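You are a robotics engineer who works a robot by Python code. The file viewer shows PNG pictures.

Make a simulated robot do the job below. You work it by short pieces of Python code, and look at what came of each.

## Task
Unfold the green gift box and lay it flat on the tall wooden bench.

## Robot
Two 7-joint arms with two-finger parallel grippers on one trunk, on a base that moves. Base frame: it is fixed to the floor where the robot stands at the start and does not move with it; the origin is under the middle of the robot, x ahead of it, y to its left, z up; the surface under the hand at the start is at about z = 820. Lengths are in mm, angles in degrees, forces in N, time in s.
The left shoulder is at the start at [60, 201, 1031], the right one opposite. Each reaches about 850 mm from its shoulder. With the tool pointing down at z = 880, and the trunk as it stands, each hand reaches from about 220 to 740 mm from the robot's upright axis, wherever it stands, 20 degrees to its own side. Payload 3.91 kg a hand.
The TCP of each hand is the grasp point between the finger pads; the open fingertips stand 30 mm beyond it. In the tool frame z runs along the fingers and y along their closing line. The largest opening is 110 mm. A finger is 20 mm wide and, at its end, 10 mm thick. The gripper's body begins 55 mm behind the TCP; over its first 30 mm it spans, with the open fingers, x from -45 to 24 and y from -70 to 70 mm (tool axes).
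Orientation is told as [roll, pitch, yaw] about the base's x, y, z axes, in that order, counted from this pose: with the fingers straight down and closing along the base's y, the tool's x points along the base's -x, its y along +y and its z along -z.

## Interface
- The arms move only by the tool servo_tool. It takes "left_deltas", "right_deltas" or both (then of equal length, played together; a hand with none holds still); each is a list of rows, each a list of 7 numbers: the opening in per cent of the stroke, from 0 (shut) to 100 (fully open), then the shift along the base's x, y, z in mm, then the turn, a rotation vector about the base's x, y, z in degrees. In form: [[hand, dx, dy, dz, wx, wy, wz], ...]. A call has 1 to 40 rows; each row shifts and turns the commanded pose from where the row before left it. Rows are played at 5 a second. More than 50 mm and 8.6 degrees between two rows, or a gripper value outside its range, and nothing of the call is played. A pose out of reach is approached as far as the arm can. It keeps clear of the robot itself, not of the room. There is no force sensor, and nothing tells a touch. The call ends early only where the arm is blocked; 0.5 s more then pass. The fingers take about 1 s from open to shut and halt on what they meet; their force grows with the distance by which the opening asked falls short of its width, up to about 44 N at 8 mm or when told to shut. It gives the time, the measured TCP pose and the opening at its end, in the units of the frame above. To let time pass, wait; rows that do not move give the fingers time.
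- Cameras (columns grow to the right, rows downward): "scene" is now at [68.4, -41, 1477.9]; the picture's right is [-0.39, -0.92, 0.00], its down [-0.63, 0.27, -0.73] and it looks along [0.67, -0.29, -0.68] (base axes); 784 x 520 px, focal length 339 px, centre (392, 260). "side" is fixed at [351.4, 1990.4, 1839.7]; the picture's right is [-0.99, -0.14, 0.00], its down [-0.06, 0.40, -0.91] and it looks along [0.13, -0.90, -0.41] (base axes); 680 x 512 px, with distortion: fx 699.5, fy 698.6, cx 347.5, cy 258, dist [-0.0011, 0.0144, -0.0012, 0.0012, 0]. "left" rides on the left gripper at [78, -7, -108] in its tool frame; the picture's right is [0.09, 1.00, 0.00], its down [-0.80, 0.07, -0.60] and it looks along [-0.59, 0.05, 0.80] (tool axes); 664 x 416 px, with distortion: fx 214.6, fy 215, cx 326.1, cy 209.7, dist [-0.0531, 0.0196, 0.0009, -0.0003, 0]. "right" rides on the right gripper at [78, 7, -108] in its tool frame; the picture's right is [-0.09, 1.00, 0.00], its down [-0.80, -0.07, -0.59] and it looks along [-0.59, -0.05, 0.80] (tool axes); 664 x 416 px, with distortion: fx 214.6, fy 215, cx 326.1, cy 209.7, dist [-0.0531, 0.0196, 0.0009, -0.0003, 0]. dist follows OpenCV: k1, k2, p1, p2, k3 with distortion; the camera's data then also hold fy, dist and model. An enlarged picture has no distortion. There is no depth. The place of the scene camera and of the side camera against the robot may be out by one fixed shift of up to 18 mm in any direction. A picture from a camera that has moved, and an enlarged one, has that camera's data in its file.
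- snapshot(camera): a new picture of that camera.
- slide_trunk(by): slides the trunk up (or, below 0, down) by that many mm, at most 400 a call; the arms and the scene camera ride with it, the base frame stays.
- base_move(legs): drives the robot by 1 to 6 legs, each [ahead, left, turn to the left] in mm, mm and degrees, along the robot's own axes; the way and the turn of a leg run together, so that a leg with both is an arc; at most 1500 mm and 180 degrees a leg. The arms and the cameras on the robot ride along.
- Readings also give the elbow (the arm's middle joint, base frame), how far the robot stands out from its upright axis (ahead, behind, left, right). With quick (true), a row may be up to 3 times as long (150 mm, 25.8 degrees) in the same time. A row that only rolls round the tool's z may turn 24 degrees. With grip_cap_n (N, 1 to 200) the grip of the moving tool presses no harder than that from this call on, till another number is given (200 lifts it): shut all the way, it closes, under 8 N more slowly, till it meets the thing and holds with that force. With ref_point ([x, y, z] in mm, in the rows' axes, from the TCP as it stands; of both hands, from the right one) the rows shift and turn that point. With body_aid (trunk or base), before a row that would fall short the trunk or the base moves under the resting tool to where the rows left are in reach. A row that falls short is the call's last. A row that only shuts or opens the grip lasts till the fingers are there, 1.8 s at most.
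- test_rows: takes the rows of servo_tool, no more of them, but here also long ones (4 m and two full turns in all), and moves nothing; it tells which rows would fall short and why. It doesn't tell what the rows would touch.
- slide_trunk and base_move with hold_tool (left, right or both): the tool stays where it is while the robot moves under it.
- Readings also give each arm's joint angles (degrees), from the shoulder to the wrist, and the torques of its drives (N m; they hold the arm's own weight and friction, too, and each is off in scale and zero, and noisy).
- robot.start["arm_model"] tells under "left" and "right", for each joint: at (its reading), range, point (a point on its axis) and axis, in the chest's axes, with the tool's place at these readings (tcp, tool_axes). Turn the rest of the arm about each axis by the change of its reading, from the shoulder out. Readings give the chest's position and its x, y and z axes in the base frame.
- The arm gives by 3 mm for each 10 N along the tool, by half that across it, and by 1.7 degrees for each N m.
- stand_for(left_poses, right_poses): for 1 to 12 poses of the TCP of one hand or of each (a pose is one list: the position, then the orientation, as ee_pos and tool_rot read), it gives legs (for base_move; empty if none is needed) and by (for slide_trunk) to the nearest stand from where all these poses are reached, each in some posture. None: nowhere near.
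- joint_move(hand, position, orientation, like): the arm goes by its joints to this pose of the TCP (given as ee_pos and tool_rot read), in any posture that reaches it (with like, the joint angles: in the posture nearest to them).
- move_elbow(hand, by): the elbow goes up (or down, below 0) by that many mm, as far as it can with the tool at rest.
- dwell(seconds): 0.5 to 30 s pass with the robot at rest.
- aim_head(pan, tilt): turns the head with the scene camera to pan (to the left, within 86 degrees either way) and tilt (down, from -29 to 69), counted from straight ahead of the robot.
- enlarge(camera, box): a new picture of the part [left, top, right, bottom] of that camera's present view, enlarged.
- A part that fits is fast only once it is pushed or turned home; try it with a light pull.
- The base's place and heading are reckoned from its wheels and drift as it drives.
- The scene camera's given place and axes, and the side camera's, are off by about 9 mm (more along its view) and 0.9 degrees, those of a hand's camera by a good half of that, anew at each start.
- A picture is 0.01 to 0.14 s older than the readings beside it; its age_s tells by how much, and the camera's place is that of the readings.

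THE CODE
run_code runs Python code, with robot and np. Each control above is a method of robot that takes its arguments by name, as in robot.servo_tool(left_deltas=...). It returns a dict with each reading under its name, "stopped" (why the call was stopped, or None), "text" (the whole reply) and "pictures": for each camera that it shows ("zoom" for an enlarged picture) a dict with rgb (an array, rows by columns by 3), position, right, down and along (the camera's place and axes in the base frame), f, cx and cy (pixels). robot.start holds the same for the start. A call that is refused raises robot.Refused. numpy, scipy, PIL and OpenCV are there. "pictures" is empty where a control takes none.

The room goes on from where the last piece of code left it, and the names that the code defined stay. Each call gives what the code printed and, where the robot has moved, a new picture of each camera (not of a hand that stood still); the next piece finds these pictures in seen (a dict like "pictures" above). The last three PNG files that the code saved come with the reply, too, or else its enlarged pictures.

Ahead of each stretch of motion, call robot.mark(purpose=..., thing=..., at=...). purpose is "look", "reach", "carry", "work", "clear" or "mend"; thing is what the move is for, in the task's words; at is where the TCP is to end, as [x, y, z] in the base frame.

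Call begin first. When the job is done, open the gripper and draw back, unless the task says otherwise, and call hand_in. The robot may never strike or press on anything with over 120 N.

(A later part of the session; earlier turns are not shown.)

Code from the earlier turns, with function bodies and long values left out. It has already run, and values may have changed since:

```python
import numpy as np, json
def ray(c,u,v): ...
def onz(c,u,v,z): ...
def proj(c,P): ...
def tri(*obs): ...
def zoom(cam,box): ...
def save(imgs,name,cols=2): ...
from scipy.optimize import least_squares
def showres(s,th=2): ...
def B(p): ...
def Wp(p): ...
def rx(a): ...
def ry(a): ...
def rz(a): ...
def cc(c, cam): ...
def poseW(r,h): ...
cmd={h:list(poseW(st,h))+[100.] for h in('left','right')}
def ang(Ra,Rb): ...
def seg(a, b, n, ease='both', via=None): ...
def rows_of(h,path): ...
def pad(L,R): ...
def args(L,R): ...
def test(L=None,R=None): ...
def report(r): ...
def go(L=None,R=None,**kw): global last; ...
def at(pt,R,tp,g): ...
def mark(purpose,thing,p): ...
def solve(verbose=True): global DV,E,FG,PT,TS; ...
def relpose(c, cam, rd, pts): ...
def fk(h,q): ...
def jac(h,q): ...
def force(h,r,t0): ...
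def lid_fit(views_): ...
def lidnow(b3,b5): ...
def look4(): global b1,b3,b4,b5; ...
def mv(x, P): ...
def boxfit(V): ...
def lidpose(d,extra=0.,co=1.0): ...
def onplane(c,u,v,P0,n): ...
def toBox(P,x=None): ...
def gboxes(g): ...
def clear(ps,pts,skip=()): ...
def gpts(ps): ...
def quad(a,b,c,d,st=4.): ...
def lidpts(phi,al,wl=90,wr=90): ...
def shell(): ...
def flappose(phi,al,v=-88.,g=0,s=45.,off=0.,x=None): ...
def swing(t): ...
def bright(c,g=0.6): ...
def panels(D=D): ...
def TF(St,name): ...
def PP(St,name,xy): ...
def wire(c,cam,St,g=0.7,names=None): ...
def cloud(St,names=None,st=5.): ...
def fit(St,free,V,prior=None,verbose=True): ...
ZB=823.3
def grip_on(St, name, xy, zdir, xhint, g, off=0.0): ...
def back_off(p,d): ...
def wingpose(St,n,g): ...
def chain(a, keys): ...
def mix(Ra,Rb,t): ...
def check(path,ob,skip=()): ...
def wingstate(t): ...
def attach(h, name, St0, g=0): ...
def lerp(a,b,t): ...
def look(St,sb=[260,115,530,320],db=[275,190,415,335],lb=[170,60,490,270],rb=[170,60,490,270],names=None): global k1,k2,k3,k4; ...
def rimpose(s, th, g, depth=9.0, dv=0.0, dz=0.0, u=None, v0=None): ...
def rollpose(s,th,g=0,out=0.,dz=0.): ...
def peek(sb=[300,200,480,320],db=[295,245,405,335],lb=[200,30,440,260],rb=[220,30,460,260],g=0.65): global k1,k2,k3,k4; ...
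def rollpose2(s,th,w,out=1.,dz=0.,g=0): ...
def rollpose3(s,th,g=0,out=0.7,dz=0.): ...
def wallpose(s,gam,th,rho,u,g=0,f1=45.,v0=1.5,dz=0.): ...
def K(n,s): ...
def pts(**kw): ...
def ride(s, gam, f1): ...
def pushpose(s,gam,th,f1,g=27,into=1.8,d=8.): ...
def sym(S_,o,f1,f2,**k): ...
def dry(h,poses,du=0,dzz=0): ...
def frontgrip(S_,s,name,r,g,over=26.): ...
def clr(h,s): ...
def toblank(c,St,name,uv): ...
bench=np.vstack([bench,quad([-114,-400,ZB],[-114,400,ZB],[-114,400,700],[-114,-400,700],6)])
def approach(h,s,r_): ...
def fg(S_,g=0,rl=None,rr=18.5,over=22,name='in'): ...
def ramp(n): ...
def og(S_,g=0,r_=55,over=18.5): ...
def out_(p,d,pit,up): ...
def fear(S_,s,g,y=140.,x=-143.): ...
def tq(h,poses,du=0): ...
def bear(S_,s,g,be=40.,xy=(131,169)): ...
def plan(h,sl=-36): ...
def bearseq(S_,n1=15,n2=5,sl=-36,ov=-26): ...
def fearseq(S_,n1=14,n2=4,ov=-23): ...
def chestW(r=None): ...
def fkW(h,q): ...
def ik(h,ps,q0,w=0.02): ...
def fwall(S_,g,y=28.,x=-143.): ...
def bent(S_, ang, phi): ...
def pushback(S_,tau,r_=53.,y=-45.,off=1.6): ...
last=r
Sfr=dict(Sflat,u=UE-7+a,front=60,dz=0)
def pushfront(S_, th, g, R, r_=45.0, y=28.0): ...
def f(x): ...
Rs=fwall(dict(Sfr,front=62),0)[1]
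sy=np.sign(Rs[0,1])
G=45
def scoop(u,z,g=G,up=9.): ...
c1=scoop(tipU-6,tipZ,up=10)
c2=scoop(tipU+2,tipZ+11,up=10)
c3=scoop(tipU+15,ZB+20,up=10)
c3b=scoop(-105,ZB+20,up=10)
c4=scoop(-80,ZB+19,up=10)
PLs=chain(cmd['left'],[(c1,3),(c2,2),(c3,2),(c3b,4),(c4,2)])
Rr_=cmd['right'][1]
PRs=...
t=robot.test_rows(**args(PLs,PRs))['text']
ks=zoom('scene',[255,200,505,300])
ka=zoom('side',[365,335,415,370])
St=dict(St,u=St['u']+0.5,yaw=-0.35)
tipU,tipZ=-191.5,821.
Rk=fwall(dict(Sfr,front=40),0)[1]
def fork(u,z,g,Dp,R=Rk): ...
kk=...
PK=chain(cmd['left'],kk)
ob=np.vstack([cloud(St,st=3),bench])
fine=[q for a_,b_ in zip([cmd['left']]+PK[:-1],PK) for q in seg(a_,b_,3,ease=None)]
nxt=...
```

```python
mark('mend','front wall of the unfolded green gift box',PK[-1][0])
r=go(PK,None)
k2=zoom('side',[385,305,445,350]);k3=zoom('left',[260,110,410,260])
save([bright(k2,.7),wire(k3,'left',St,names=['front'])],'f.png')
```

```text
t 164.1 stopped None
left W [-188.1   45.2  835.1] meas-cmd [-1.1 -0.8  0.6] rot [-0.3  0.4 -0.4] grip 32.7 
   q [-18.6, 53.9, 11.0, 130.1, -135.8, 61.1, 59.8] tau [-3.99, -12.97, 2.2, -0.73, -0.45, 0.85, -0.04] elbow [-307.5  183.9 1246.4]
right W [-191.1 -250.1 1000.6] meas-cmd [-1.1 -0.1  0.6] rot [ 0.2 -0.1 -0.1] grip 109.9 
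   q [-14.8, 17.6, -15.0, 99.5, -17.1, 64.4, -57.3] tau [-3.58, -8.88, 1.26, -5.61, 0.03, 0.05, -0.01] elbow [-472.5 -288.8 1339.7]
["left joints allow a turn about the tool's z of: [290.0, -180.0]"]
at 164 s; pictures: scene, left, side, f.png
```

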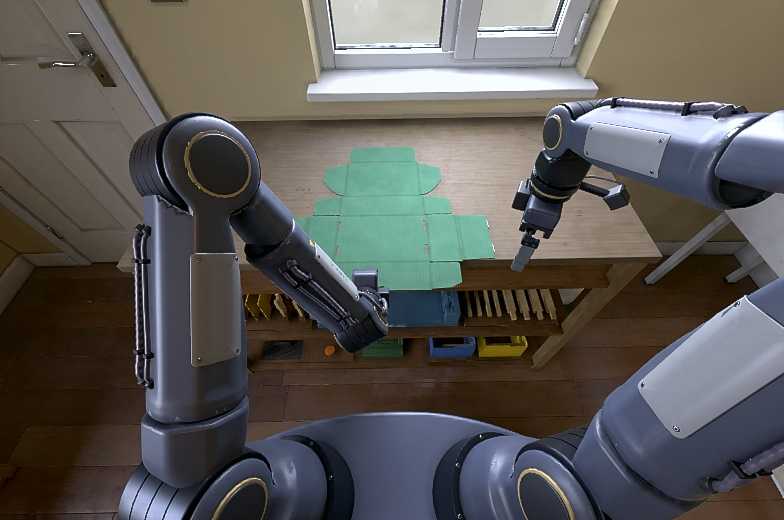

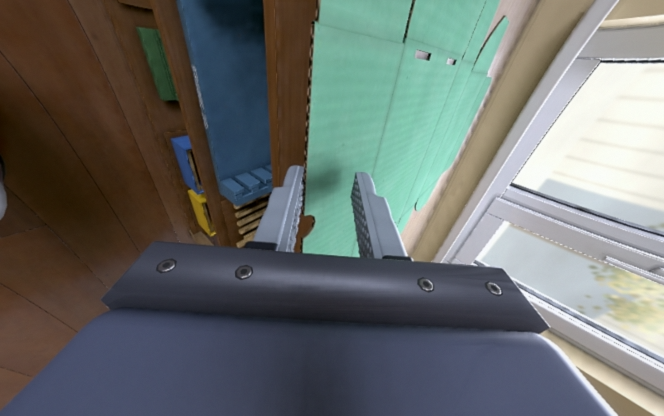

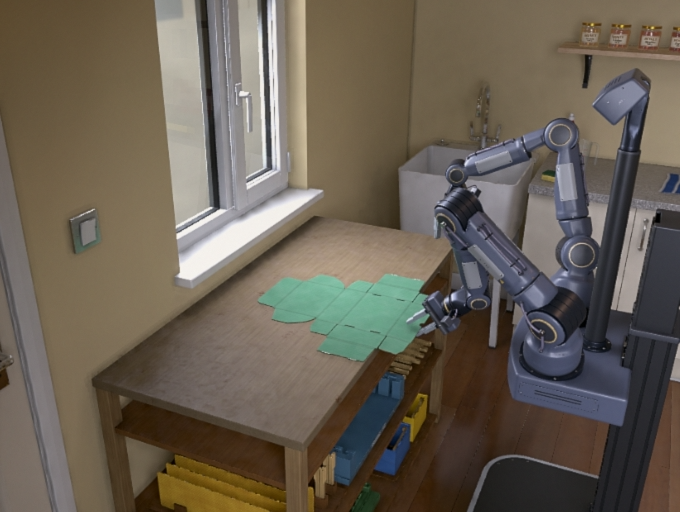

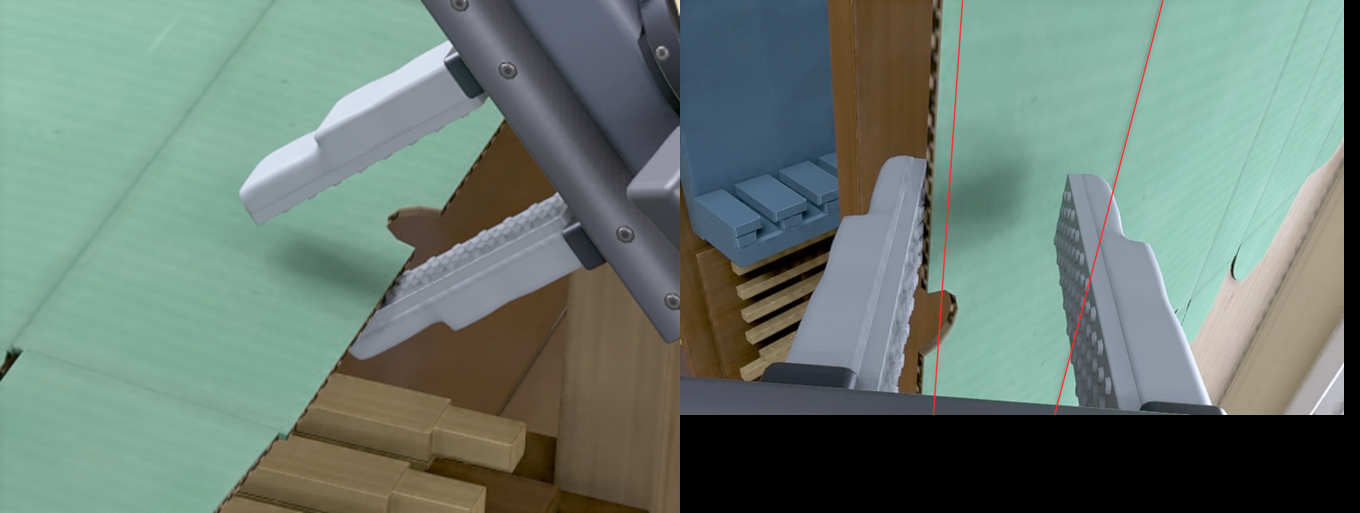

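```python
cD=cc(k2,'side');cL=cc(k3,'left');p,R=poseW(last,'left');w=last['left_grip_width']/2
tp={'up pad corner':((10,sy*w,28),(257,223)),'up step':((10,sy*(w+10),3),(316,139)),'low step':((10,-sy*(w+10),3),(441,322)),'low outer':((10,-sy*(w+9),28),(359,358))}
offs=[]
for n,(t_,uv) in tp.items():
    q=proj(cD,p+R@np.array(t_))[0];offs.append(np.array(uv)-q);print(n,q,np.array(uv)-q)
off=np.mean(offs,0)
def line(obs):
    def f(x):
        o=[]
        for c,uv in obs:
            P0,d=ray(c,*uv);t=((x[0]-P0[0])*d[0]+(x[1]-P0[2])*d[2])/(d[0]**2+d[2]**2);q=P0+t*d;o+=[q[0]-x[0],q[2]-x[1]]
        return o
    return least_squares(f,[-193,820]).x
x=line([(cD,np.array([400,272])-off),(cD,np.array([330,368])-off),(cL,(252,200)),(cL,(258,60))]);print(x,(np.array([x[0],p[1],x[1]])-p)@R,'pad at',-sy*w)
```

```text
up pad corner [281.5 224. ] [-24.5  -1. ]
up step [333.1 151.6] [-17.1 -12.6]
low step [454.8 319. ] [-13.8   3. ]
low outer [377.3 355.5] [-18.3   2.5]
[-187.9  815.2] [  0.1 -15.1  13.1] pad at -16.35
at 164 s; pictures: none, as the robot has not moved
```

```python
kk=[(fork(-190.5,816,26,22),2),(fork(-190,834,20,22),2),(fork(-184,849,16,22),2),(fork(-160,851,16,22),2),(fork(-95,851,16,22),3),(fork(-72,850,16,22),2)]
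PC=chain(cmd['left'],kk)
print([(round(float(gpts(p)[:,2].min()),1),round(float(p[0][0]))) for p in PC])
t=robot.test_rows(**args(PC,None))['text'];print(t)
if t.startswith('every row'):
    mark('carry','unfolded green gift box',PC[-1][0])
    r=go(PC,None);St=dict(St,u=St['u']+119,front=0)
    look(St,sb=[250,110,510,290],db=[215,235,425,370],lb=[200,60,500,280],rb=[0,100,500,330])
```

```text
[(792.6, -186), (792.9, -185), (800.1, -186), (810.9, -187), (819.8, -185), (825.9, -182), (827.3, -173), (827.9, -158), (827.9, -138), (827.9, -113), (827.9, -93), (827.6, -80), (826.9, -70)]
every row is in reach
t 167.5 stopped None
left W [-71.3  44.4 860.6] meas-cmd [-1.1 -1.6  0.6] rot [-0.2  0.  -0.5] grip 17.8 
   q [-14.9, 51.7, 7.7, 110.1, -129.9, 43.2, 41.7] tau [-4.84, -15.11, 2.75, -2.64, -0.58, 0.71, -0.04] elbow [-310.6  207.  1247. ]
right W [-191.  -250.1 1000.6] meas-cmd [-1.  -0.1  0.6] rot [ 0.2 -0.1 -0.1] grip 109.9 
   q [-14.8, 17.6, -15.0, 99.6, -17.1, 64.4, -57.3] tau [-3.64, -8.53, 1.45, -5.73, 0.02, 0.01, -0.02] elbow [-472.5 -288.8 1339.7]
["left joints allow a turn about the tool's z of: [280.0, -200.0]"]
at 167 s; pictures: scene, left, side, f.png
```

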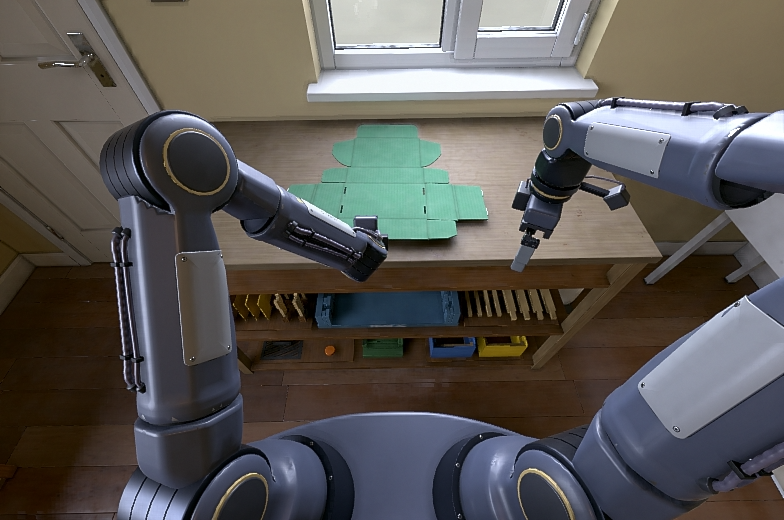

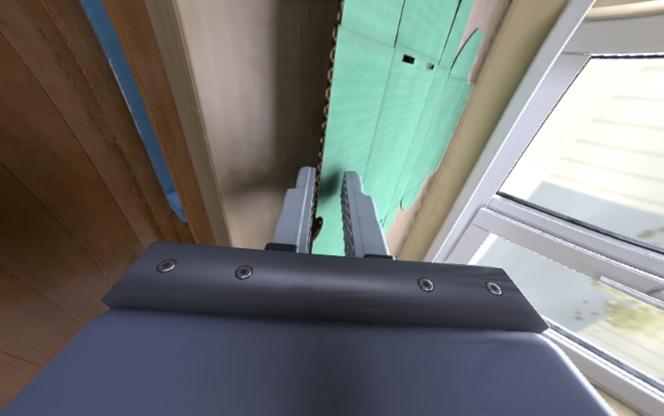

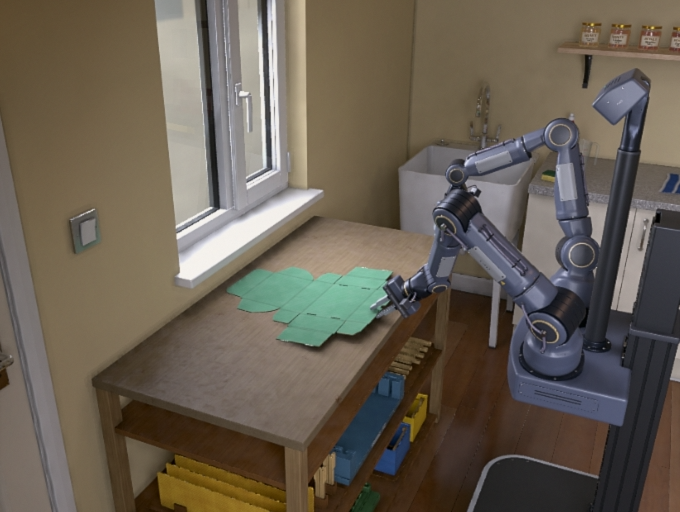

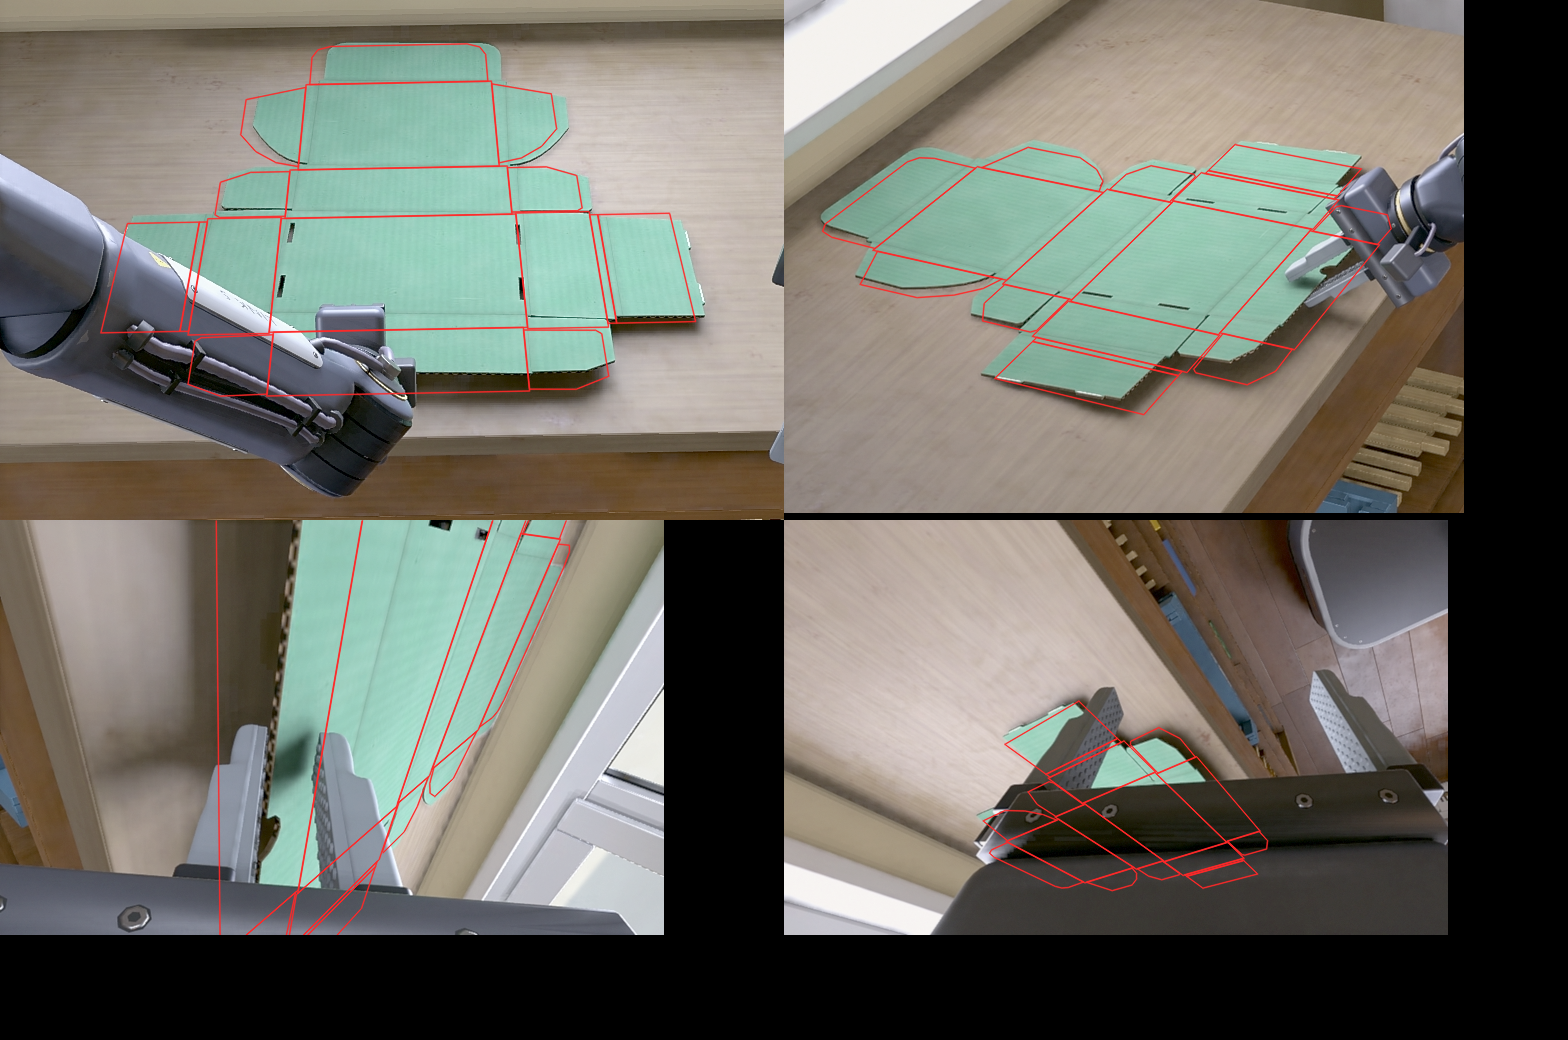

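```python
Rt=lambda tilt:fwall(dict(Sfr,front=90-tilt),0)[1]
kk=[(fork(-61,834.5,24,0,Rt(36)),2),(fork(-72,832.5,31,0,Rt(25)),2),(fork(-90,838,38,0,Rt(20)),2)]
PD=chain(cmd['left'],kk)
print([round(float(gpts(p)[:,2].min()),1) for p in PD])
k=args(PD,None);mx=np.linalg.norm(np.array(k['left_deltas'])[:,4:],axis=1).max()
t=robot.test_rows(**k)['text'];print(t,mx)
if t.startswith('every row') and mx<8.6:
    mark('clear','unfolded green gift box',PD[-1][0])
    r=go(PD,None)
    look(St,sb=[250,110,510,290],db=[215,235,425,370],lb=[200,60,500,280],rb=[150,120,400,280])
```

```text
[827.3, 827.0, 826.4, 826.5, 828.3, 832.7]
every row is in reach 6.999999999999994
t 169.4 stopped None
left W [-81.   44.1 869.9] meas-cmd [-1.4 -1.9 -0.6] rot [-0.   0.  -0.3] grip 41.6 
   q [-9.7, 49.0, 15.6, 94.0, -62.1, 42.0, -25.2] tau [-5.19, -15.35, 3.38, -4.23, -0.34, -0.22, -0.04] elbow [-314.4  233.8 1250.9]
right W [-191.  -250.1 1000.6] meas-cmd [-1.  -0.1  0.6] rot [ 0.2 -0.1 -0.1] grip 109.9 
   q [-14.8, 17.6, -15.0, 99.6, -17.1, 64.4, -57.3] tau [-3.27, -8.26, 1.31, -5.79, 0.01, 0.0, -0.01] elbow [-472.5 -288.8 1339.7]
["left joints allow a turn about the tool's z of: [150.0, -290.0]"]
at 169 s; pictures: scene, left, side, f.png
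```

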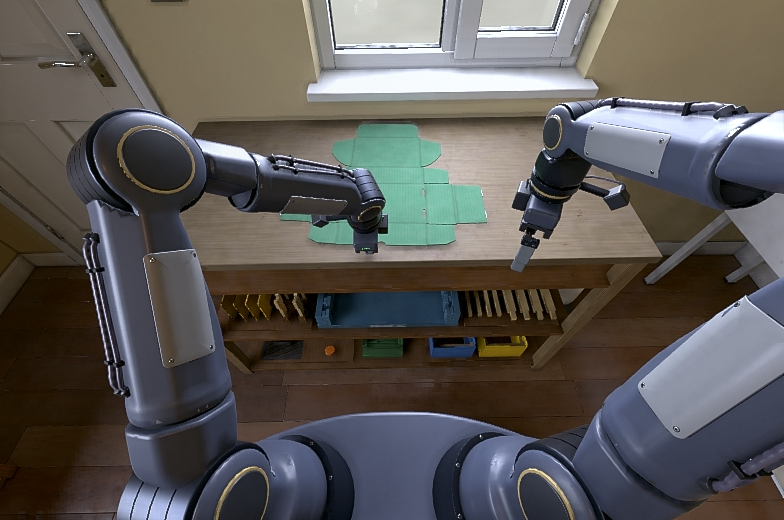

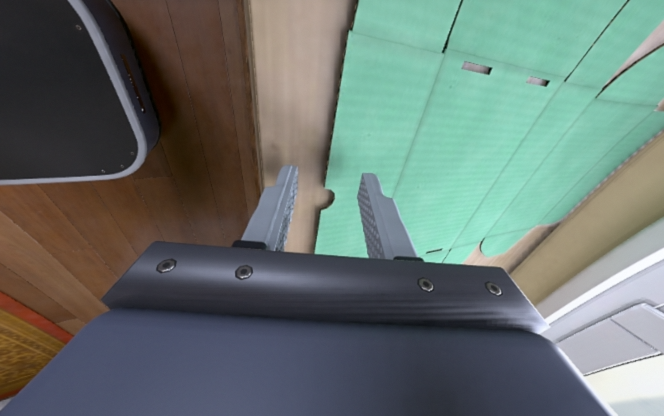

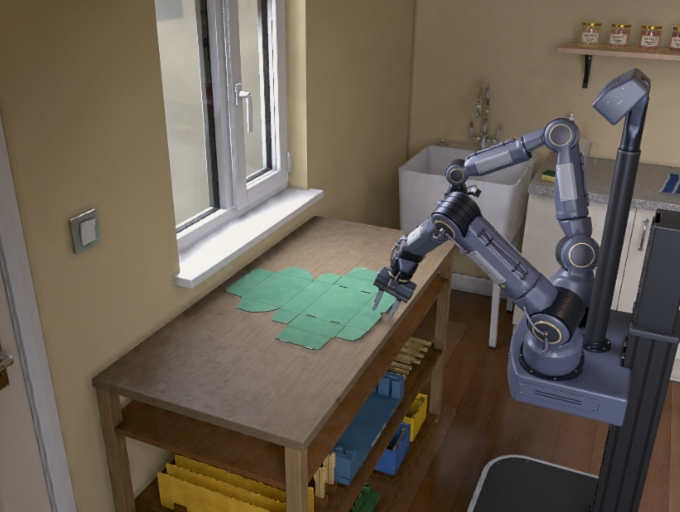

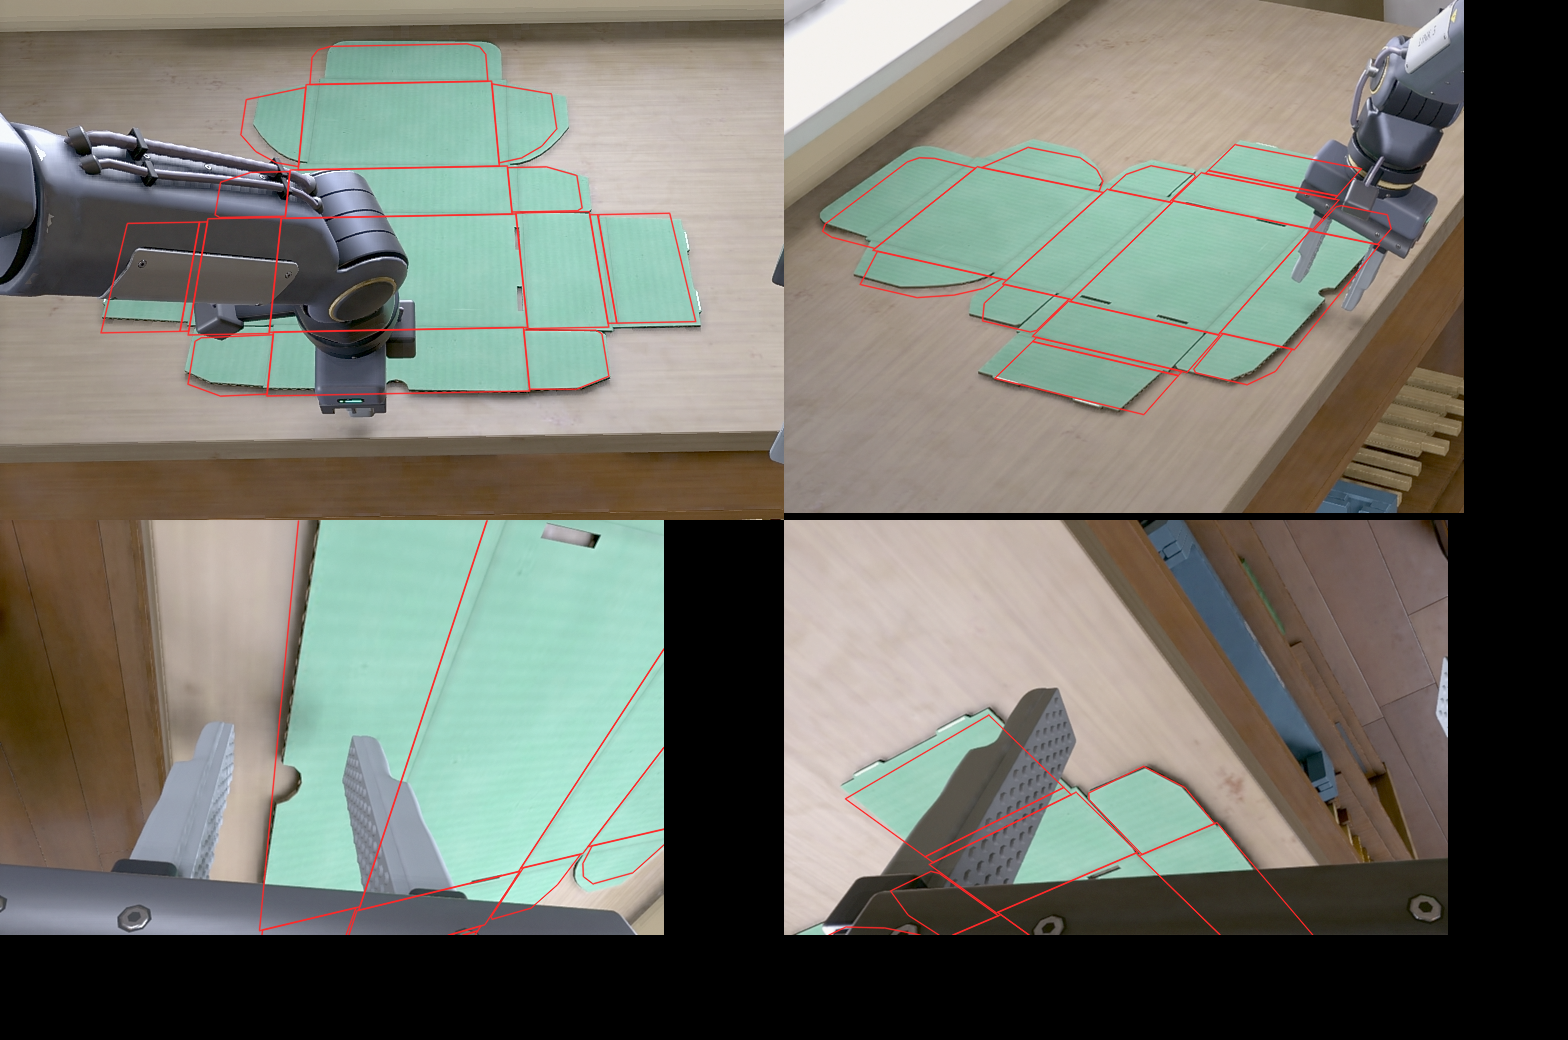

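```python
Rv=Rt(0)
PE=chain(cmd['left'],[([cmd['left'][0]+[-22,20,50],Rt(14),55],3),([np.array([-190.,255,1000]),rz(25)@Rv,100],7)])
k=args(PE,None);d=np.array(k['left_deltas']);t=robot.test_rows(**k)['text'];print(t,np.linalg.norm(d[:,1:4],axis=1).max(),np.linalg.norm(d[:,4:],axis=1).max())
if t.startswith('every row') and np.linalg.norm(d[:,1:4],axis=1).max()<50:
    mark('clear','unfolded green gift box',PE[-1][0])
    r=go(PE,None)
    k1=zoom('scene',[265,112,505,262]);k2=zoom('side',[215,250,410,365]);k5=zoom('side',[220,260,320,335]);k6=zoom('side',[270,295,370,360])
    save([bright(k,.75) for k in(k1,k2,k5,k6)],'f.png')
```

```text
every row is in reach 43.40187118975607 4.085507940565774
t 172.0 stopped None
left W [-191.8  257.5 1000.8] meas-cmd [-1.8  2.5  0.8] rot [-0.4 -0.1 -0.2] grip 110.0 
   q [16.0, 16.7, 20.5, 100.4, -27.5, 67.7, -49.6] tau [-3.02, -11.84, 3.03, -5.04, 0.01, -0.12, -0.09] elbow [-473.8  339.7 1322.3]
right W [-191.6 -250.1  999.3] meas-cmd [-1.6 -0.1 -0.7] rot [ 0.1 -0.  -0.1] grip 109.9 
   q [-14.8, 17.7, -14.9, 99.4, -17.1, 64.5, -57.3] tau [-3.53, -8.87, 1.51, -5.63, 0.0, 0.03, 0.01] elbow [-472.2 -291.1 1336.1]
["left joints allow a turn about the tool's z of: [130.0, -230.0]"]
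at 172 s; pictures: scene, left, side, f.png
```

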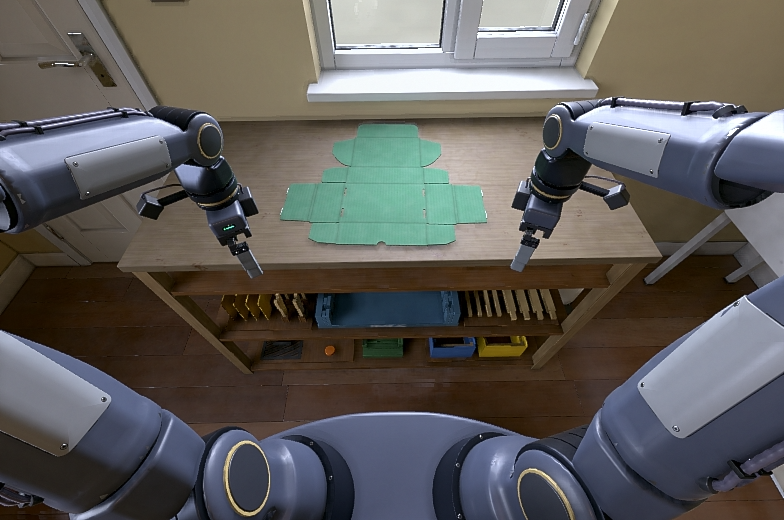

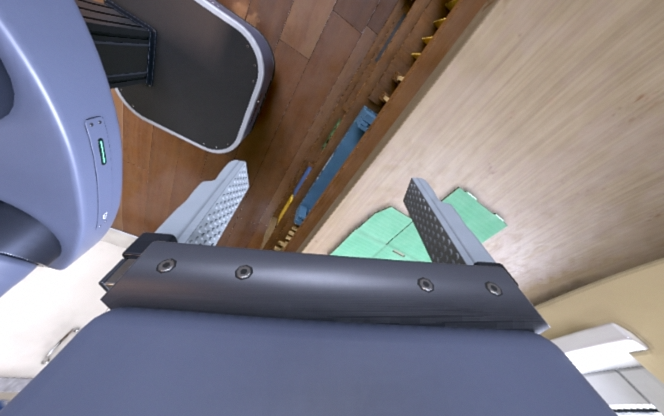

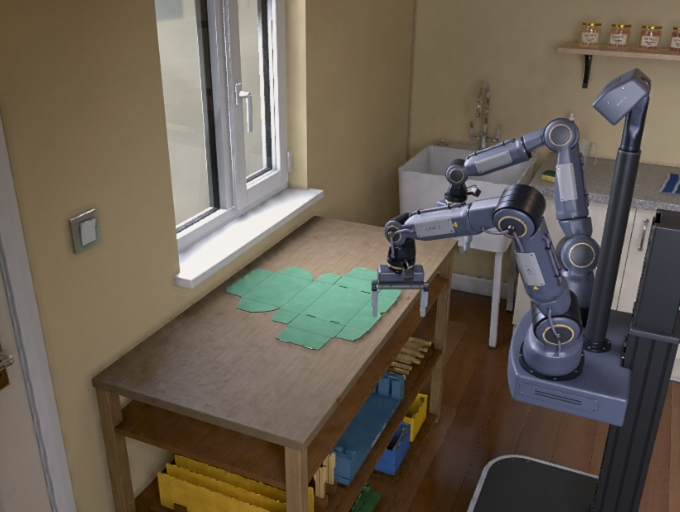

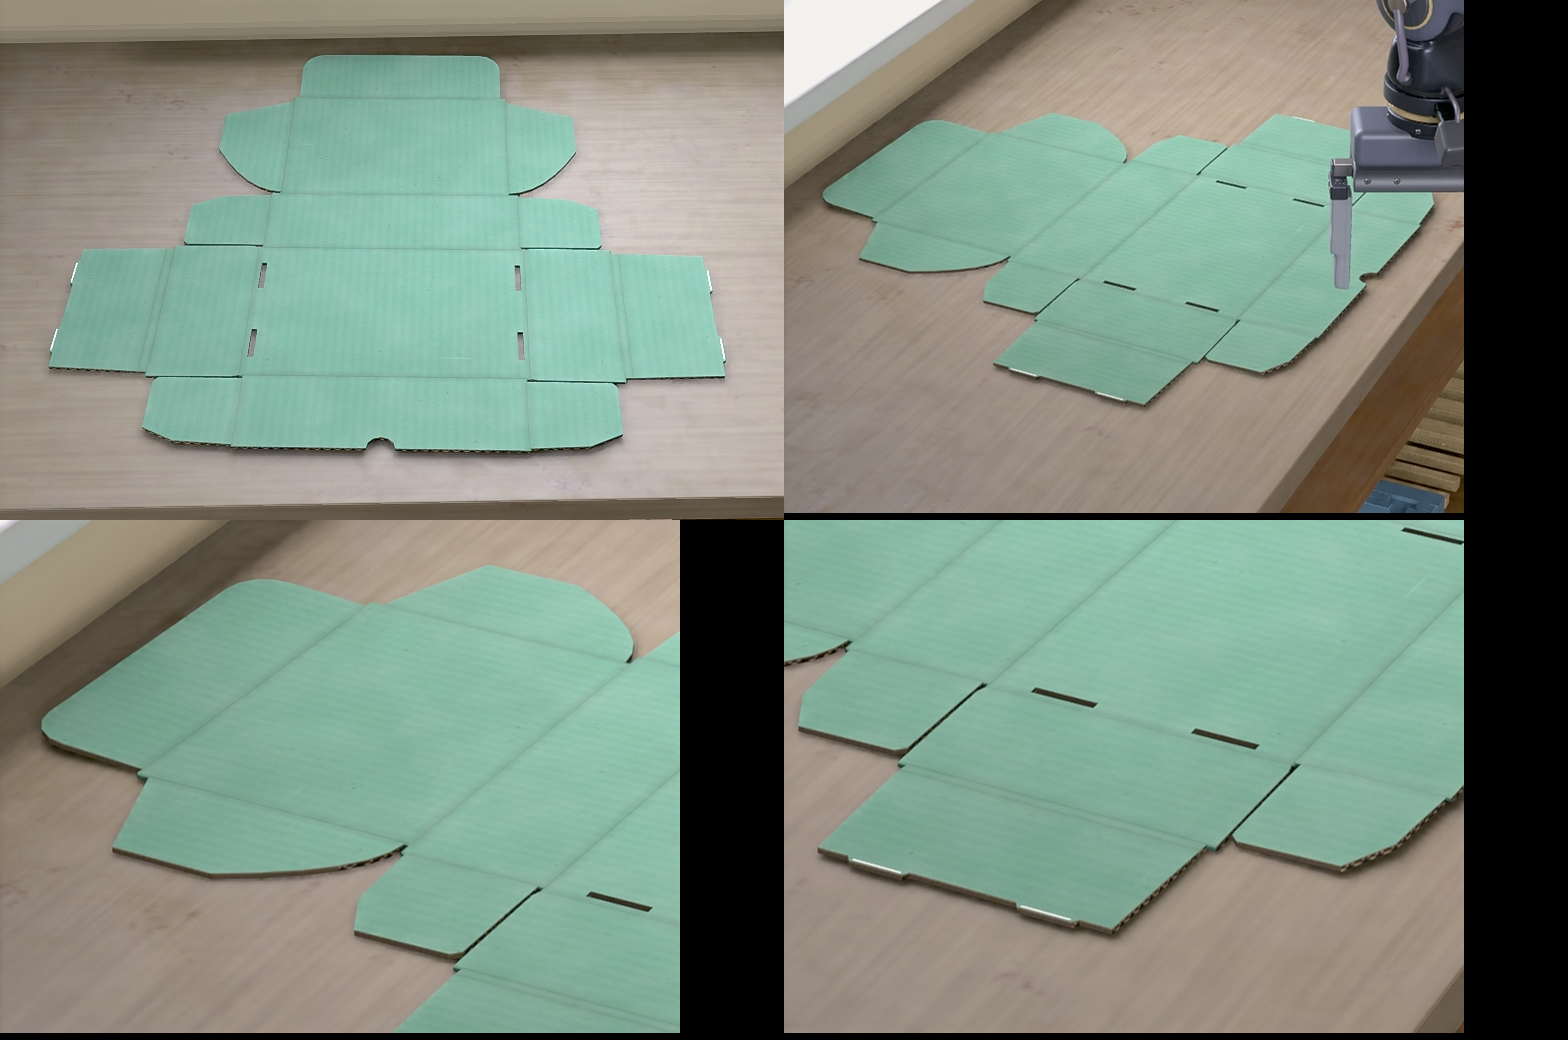

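```python
cS=cc(k1,'scene');c2=cc(k2,'side');c5=cc(k5,'side');c6=cc(k6,'side')
P={'wingL far':((227,115),c5,(113,328)),'wingR far':((574,116),c5,(491,46)),'lid cornerL':((296,99),c5,(138,253)),'tuck L':((304,64),c5,(42,205)),
'bearL':((188,207),c5,(357,385)),'inL back':((83,249),c6,(35,329)),'inL front':((50,366),c6,(331,407)),'fearL':((143,428),c6,(557,345)),
'base backL':((262,246),c6,(200,165)),'base frontL':((241,376),c6,(512,246)),'inR back':((702,257),c2,(492,114)),'fearR':((622,436),c2,(650,205))}
for n,(a_,c_,b_) in P.items():
    p,e=tri((cS,*a_),(c_,*b_));print(n,np.round(p,1),'top above bench',round(p[2]-ZB,1),e)
print('front tip',onz(cS,300,448,ZB+3),'bench edge',onz(cS,300,506,ZB),'back tip',onz(cS,400,55,ZB+8))
```

```text
wingL far [352.1 164.4 823.2] top above bench -0.1 [1.8, 1.8]
wingR far [ 337.  -167.1  823.9] top above bench 0.6 [1.5, 1.5]
lid cornerL [378.3  99.2 822.9] top above bench -0.4 [3.1, 3.1]
tuck L [431.5  92.5 830.1] top above bench 6.8 [6.1, 6.1]
bearL [214.1 186.4 832.3] top above bench 9.0 [6.7, 6.7]
inL back [162.2 272.7 824.5] top above bench 1.2 [0.8, 0.8]
inL front [ 26.3 277.6 824.5] top above bench 1.2 [0.8, 0.8]
fearL [-37.5 197.  823.8] top above bench 0.5 [1.7, 1.7]
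base backL [164.1 119.8 822.9] top above bench -0.4 [1.7, 1.7]
base frontL [ 13.2 127.3 822.3] top above bench -1.0 [1.0, 1.0]
inR back [ 138.5 -254.6  823.3] top above bench 0.0 [2.6, 2.6]
fearR [ -53.  -162.3  812.2] top above bench -11.1 [3.2, 3.2]
front tip [-64.6  78.  826.3] bench edge [-115.    76.3  823.3] back tip [430.3  -2.7 831.3]
at 172 s; pictures: none, as the robot has not moved
```

```python
P={'bearL':((188,207),c5,(355,411)),'bearL2':((215,198),c5,(359,384)),'fearR':((590,447),c2,(650,205)),'fearR2':((622,436),c2,(647,192)),'tuck L':((303,68),c5,(50,219)),'tuck L2':((320,56),c5,(45,194))}
for n,(a_,c_,b_) in P.items():
    p,e=tri((cS,*a_),(c_,*b_));print(n,np.round(p,1),'vs base',round(p[2]-822.6,1),e)
```

```text
bearL [217.1 188.3 824.2] vs base 1.6 [2.2, 2.2]
bearL2 [228.2 165.4 823.8] vs base 1.2 [1.6, 1.6]
fearR [ -65.2 -135.9  822.9] vs base 0.3 [1.7, 1.7]
fearR2 [ -53.8 -161.3  821.6] vs base -1.0 [2.1, 2.1]
tuck L [427.6  93.8 826.2] vs base 3.6 [4.3, 4.3]
tuck L2 [441.1  77.1 829.4] vs base 6.8 [3.5, 3.5]
at 172 s; pictures: none, as the robot has not moved
```

Request:
hand_in()

```text
Handed in.
```

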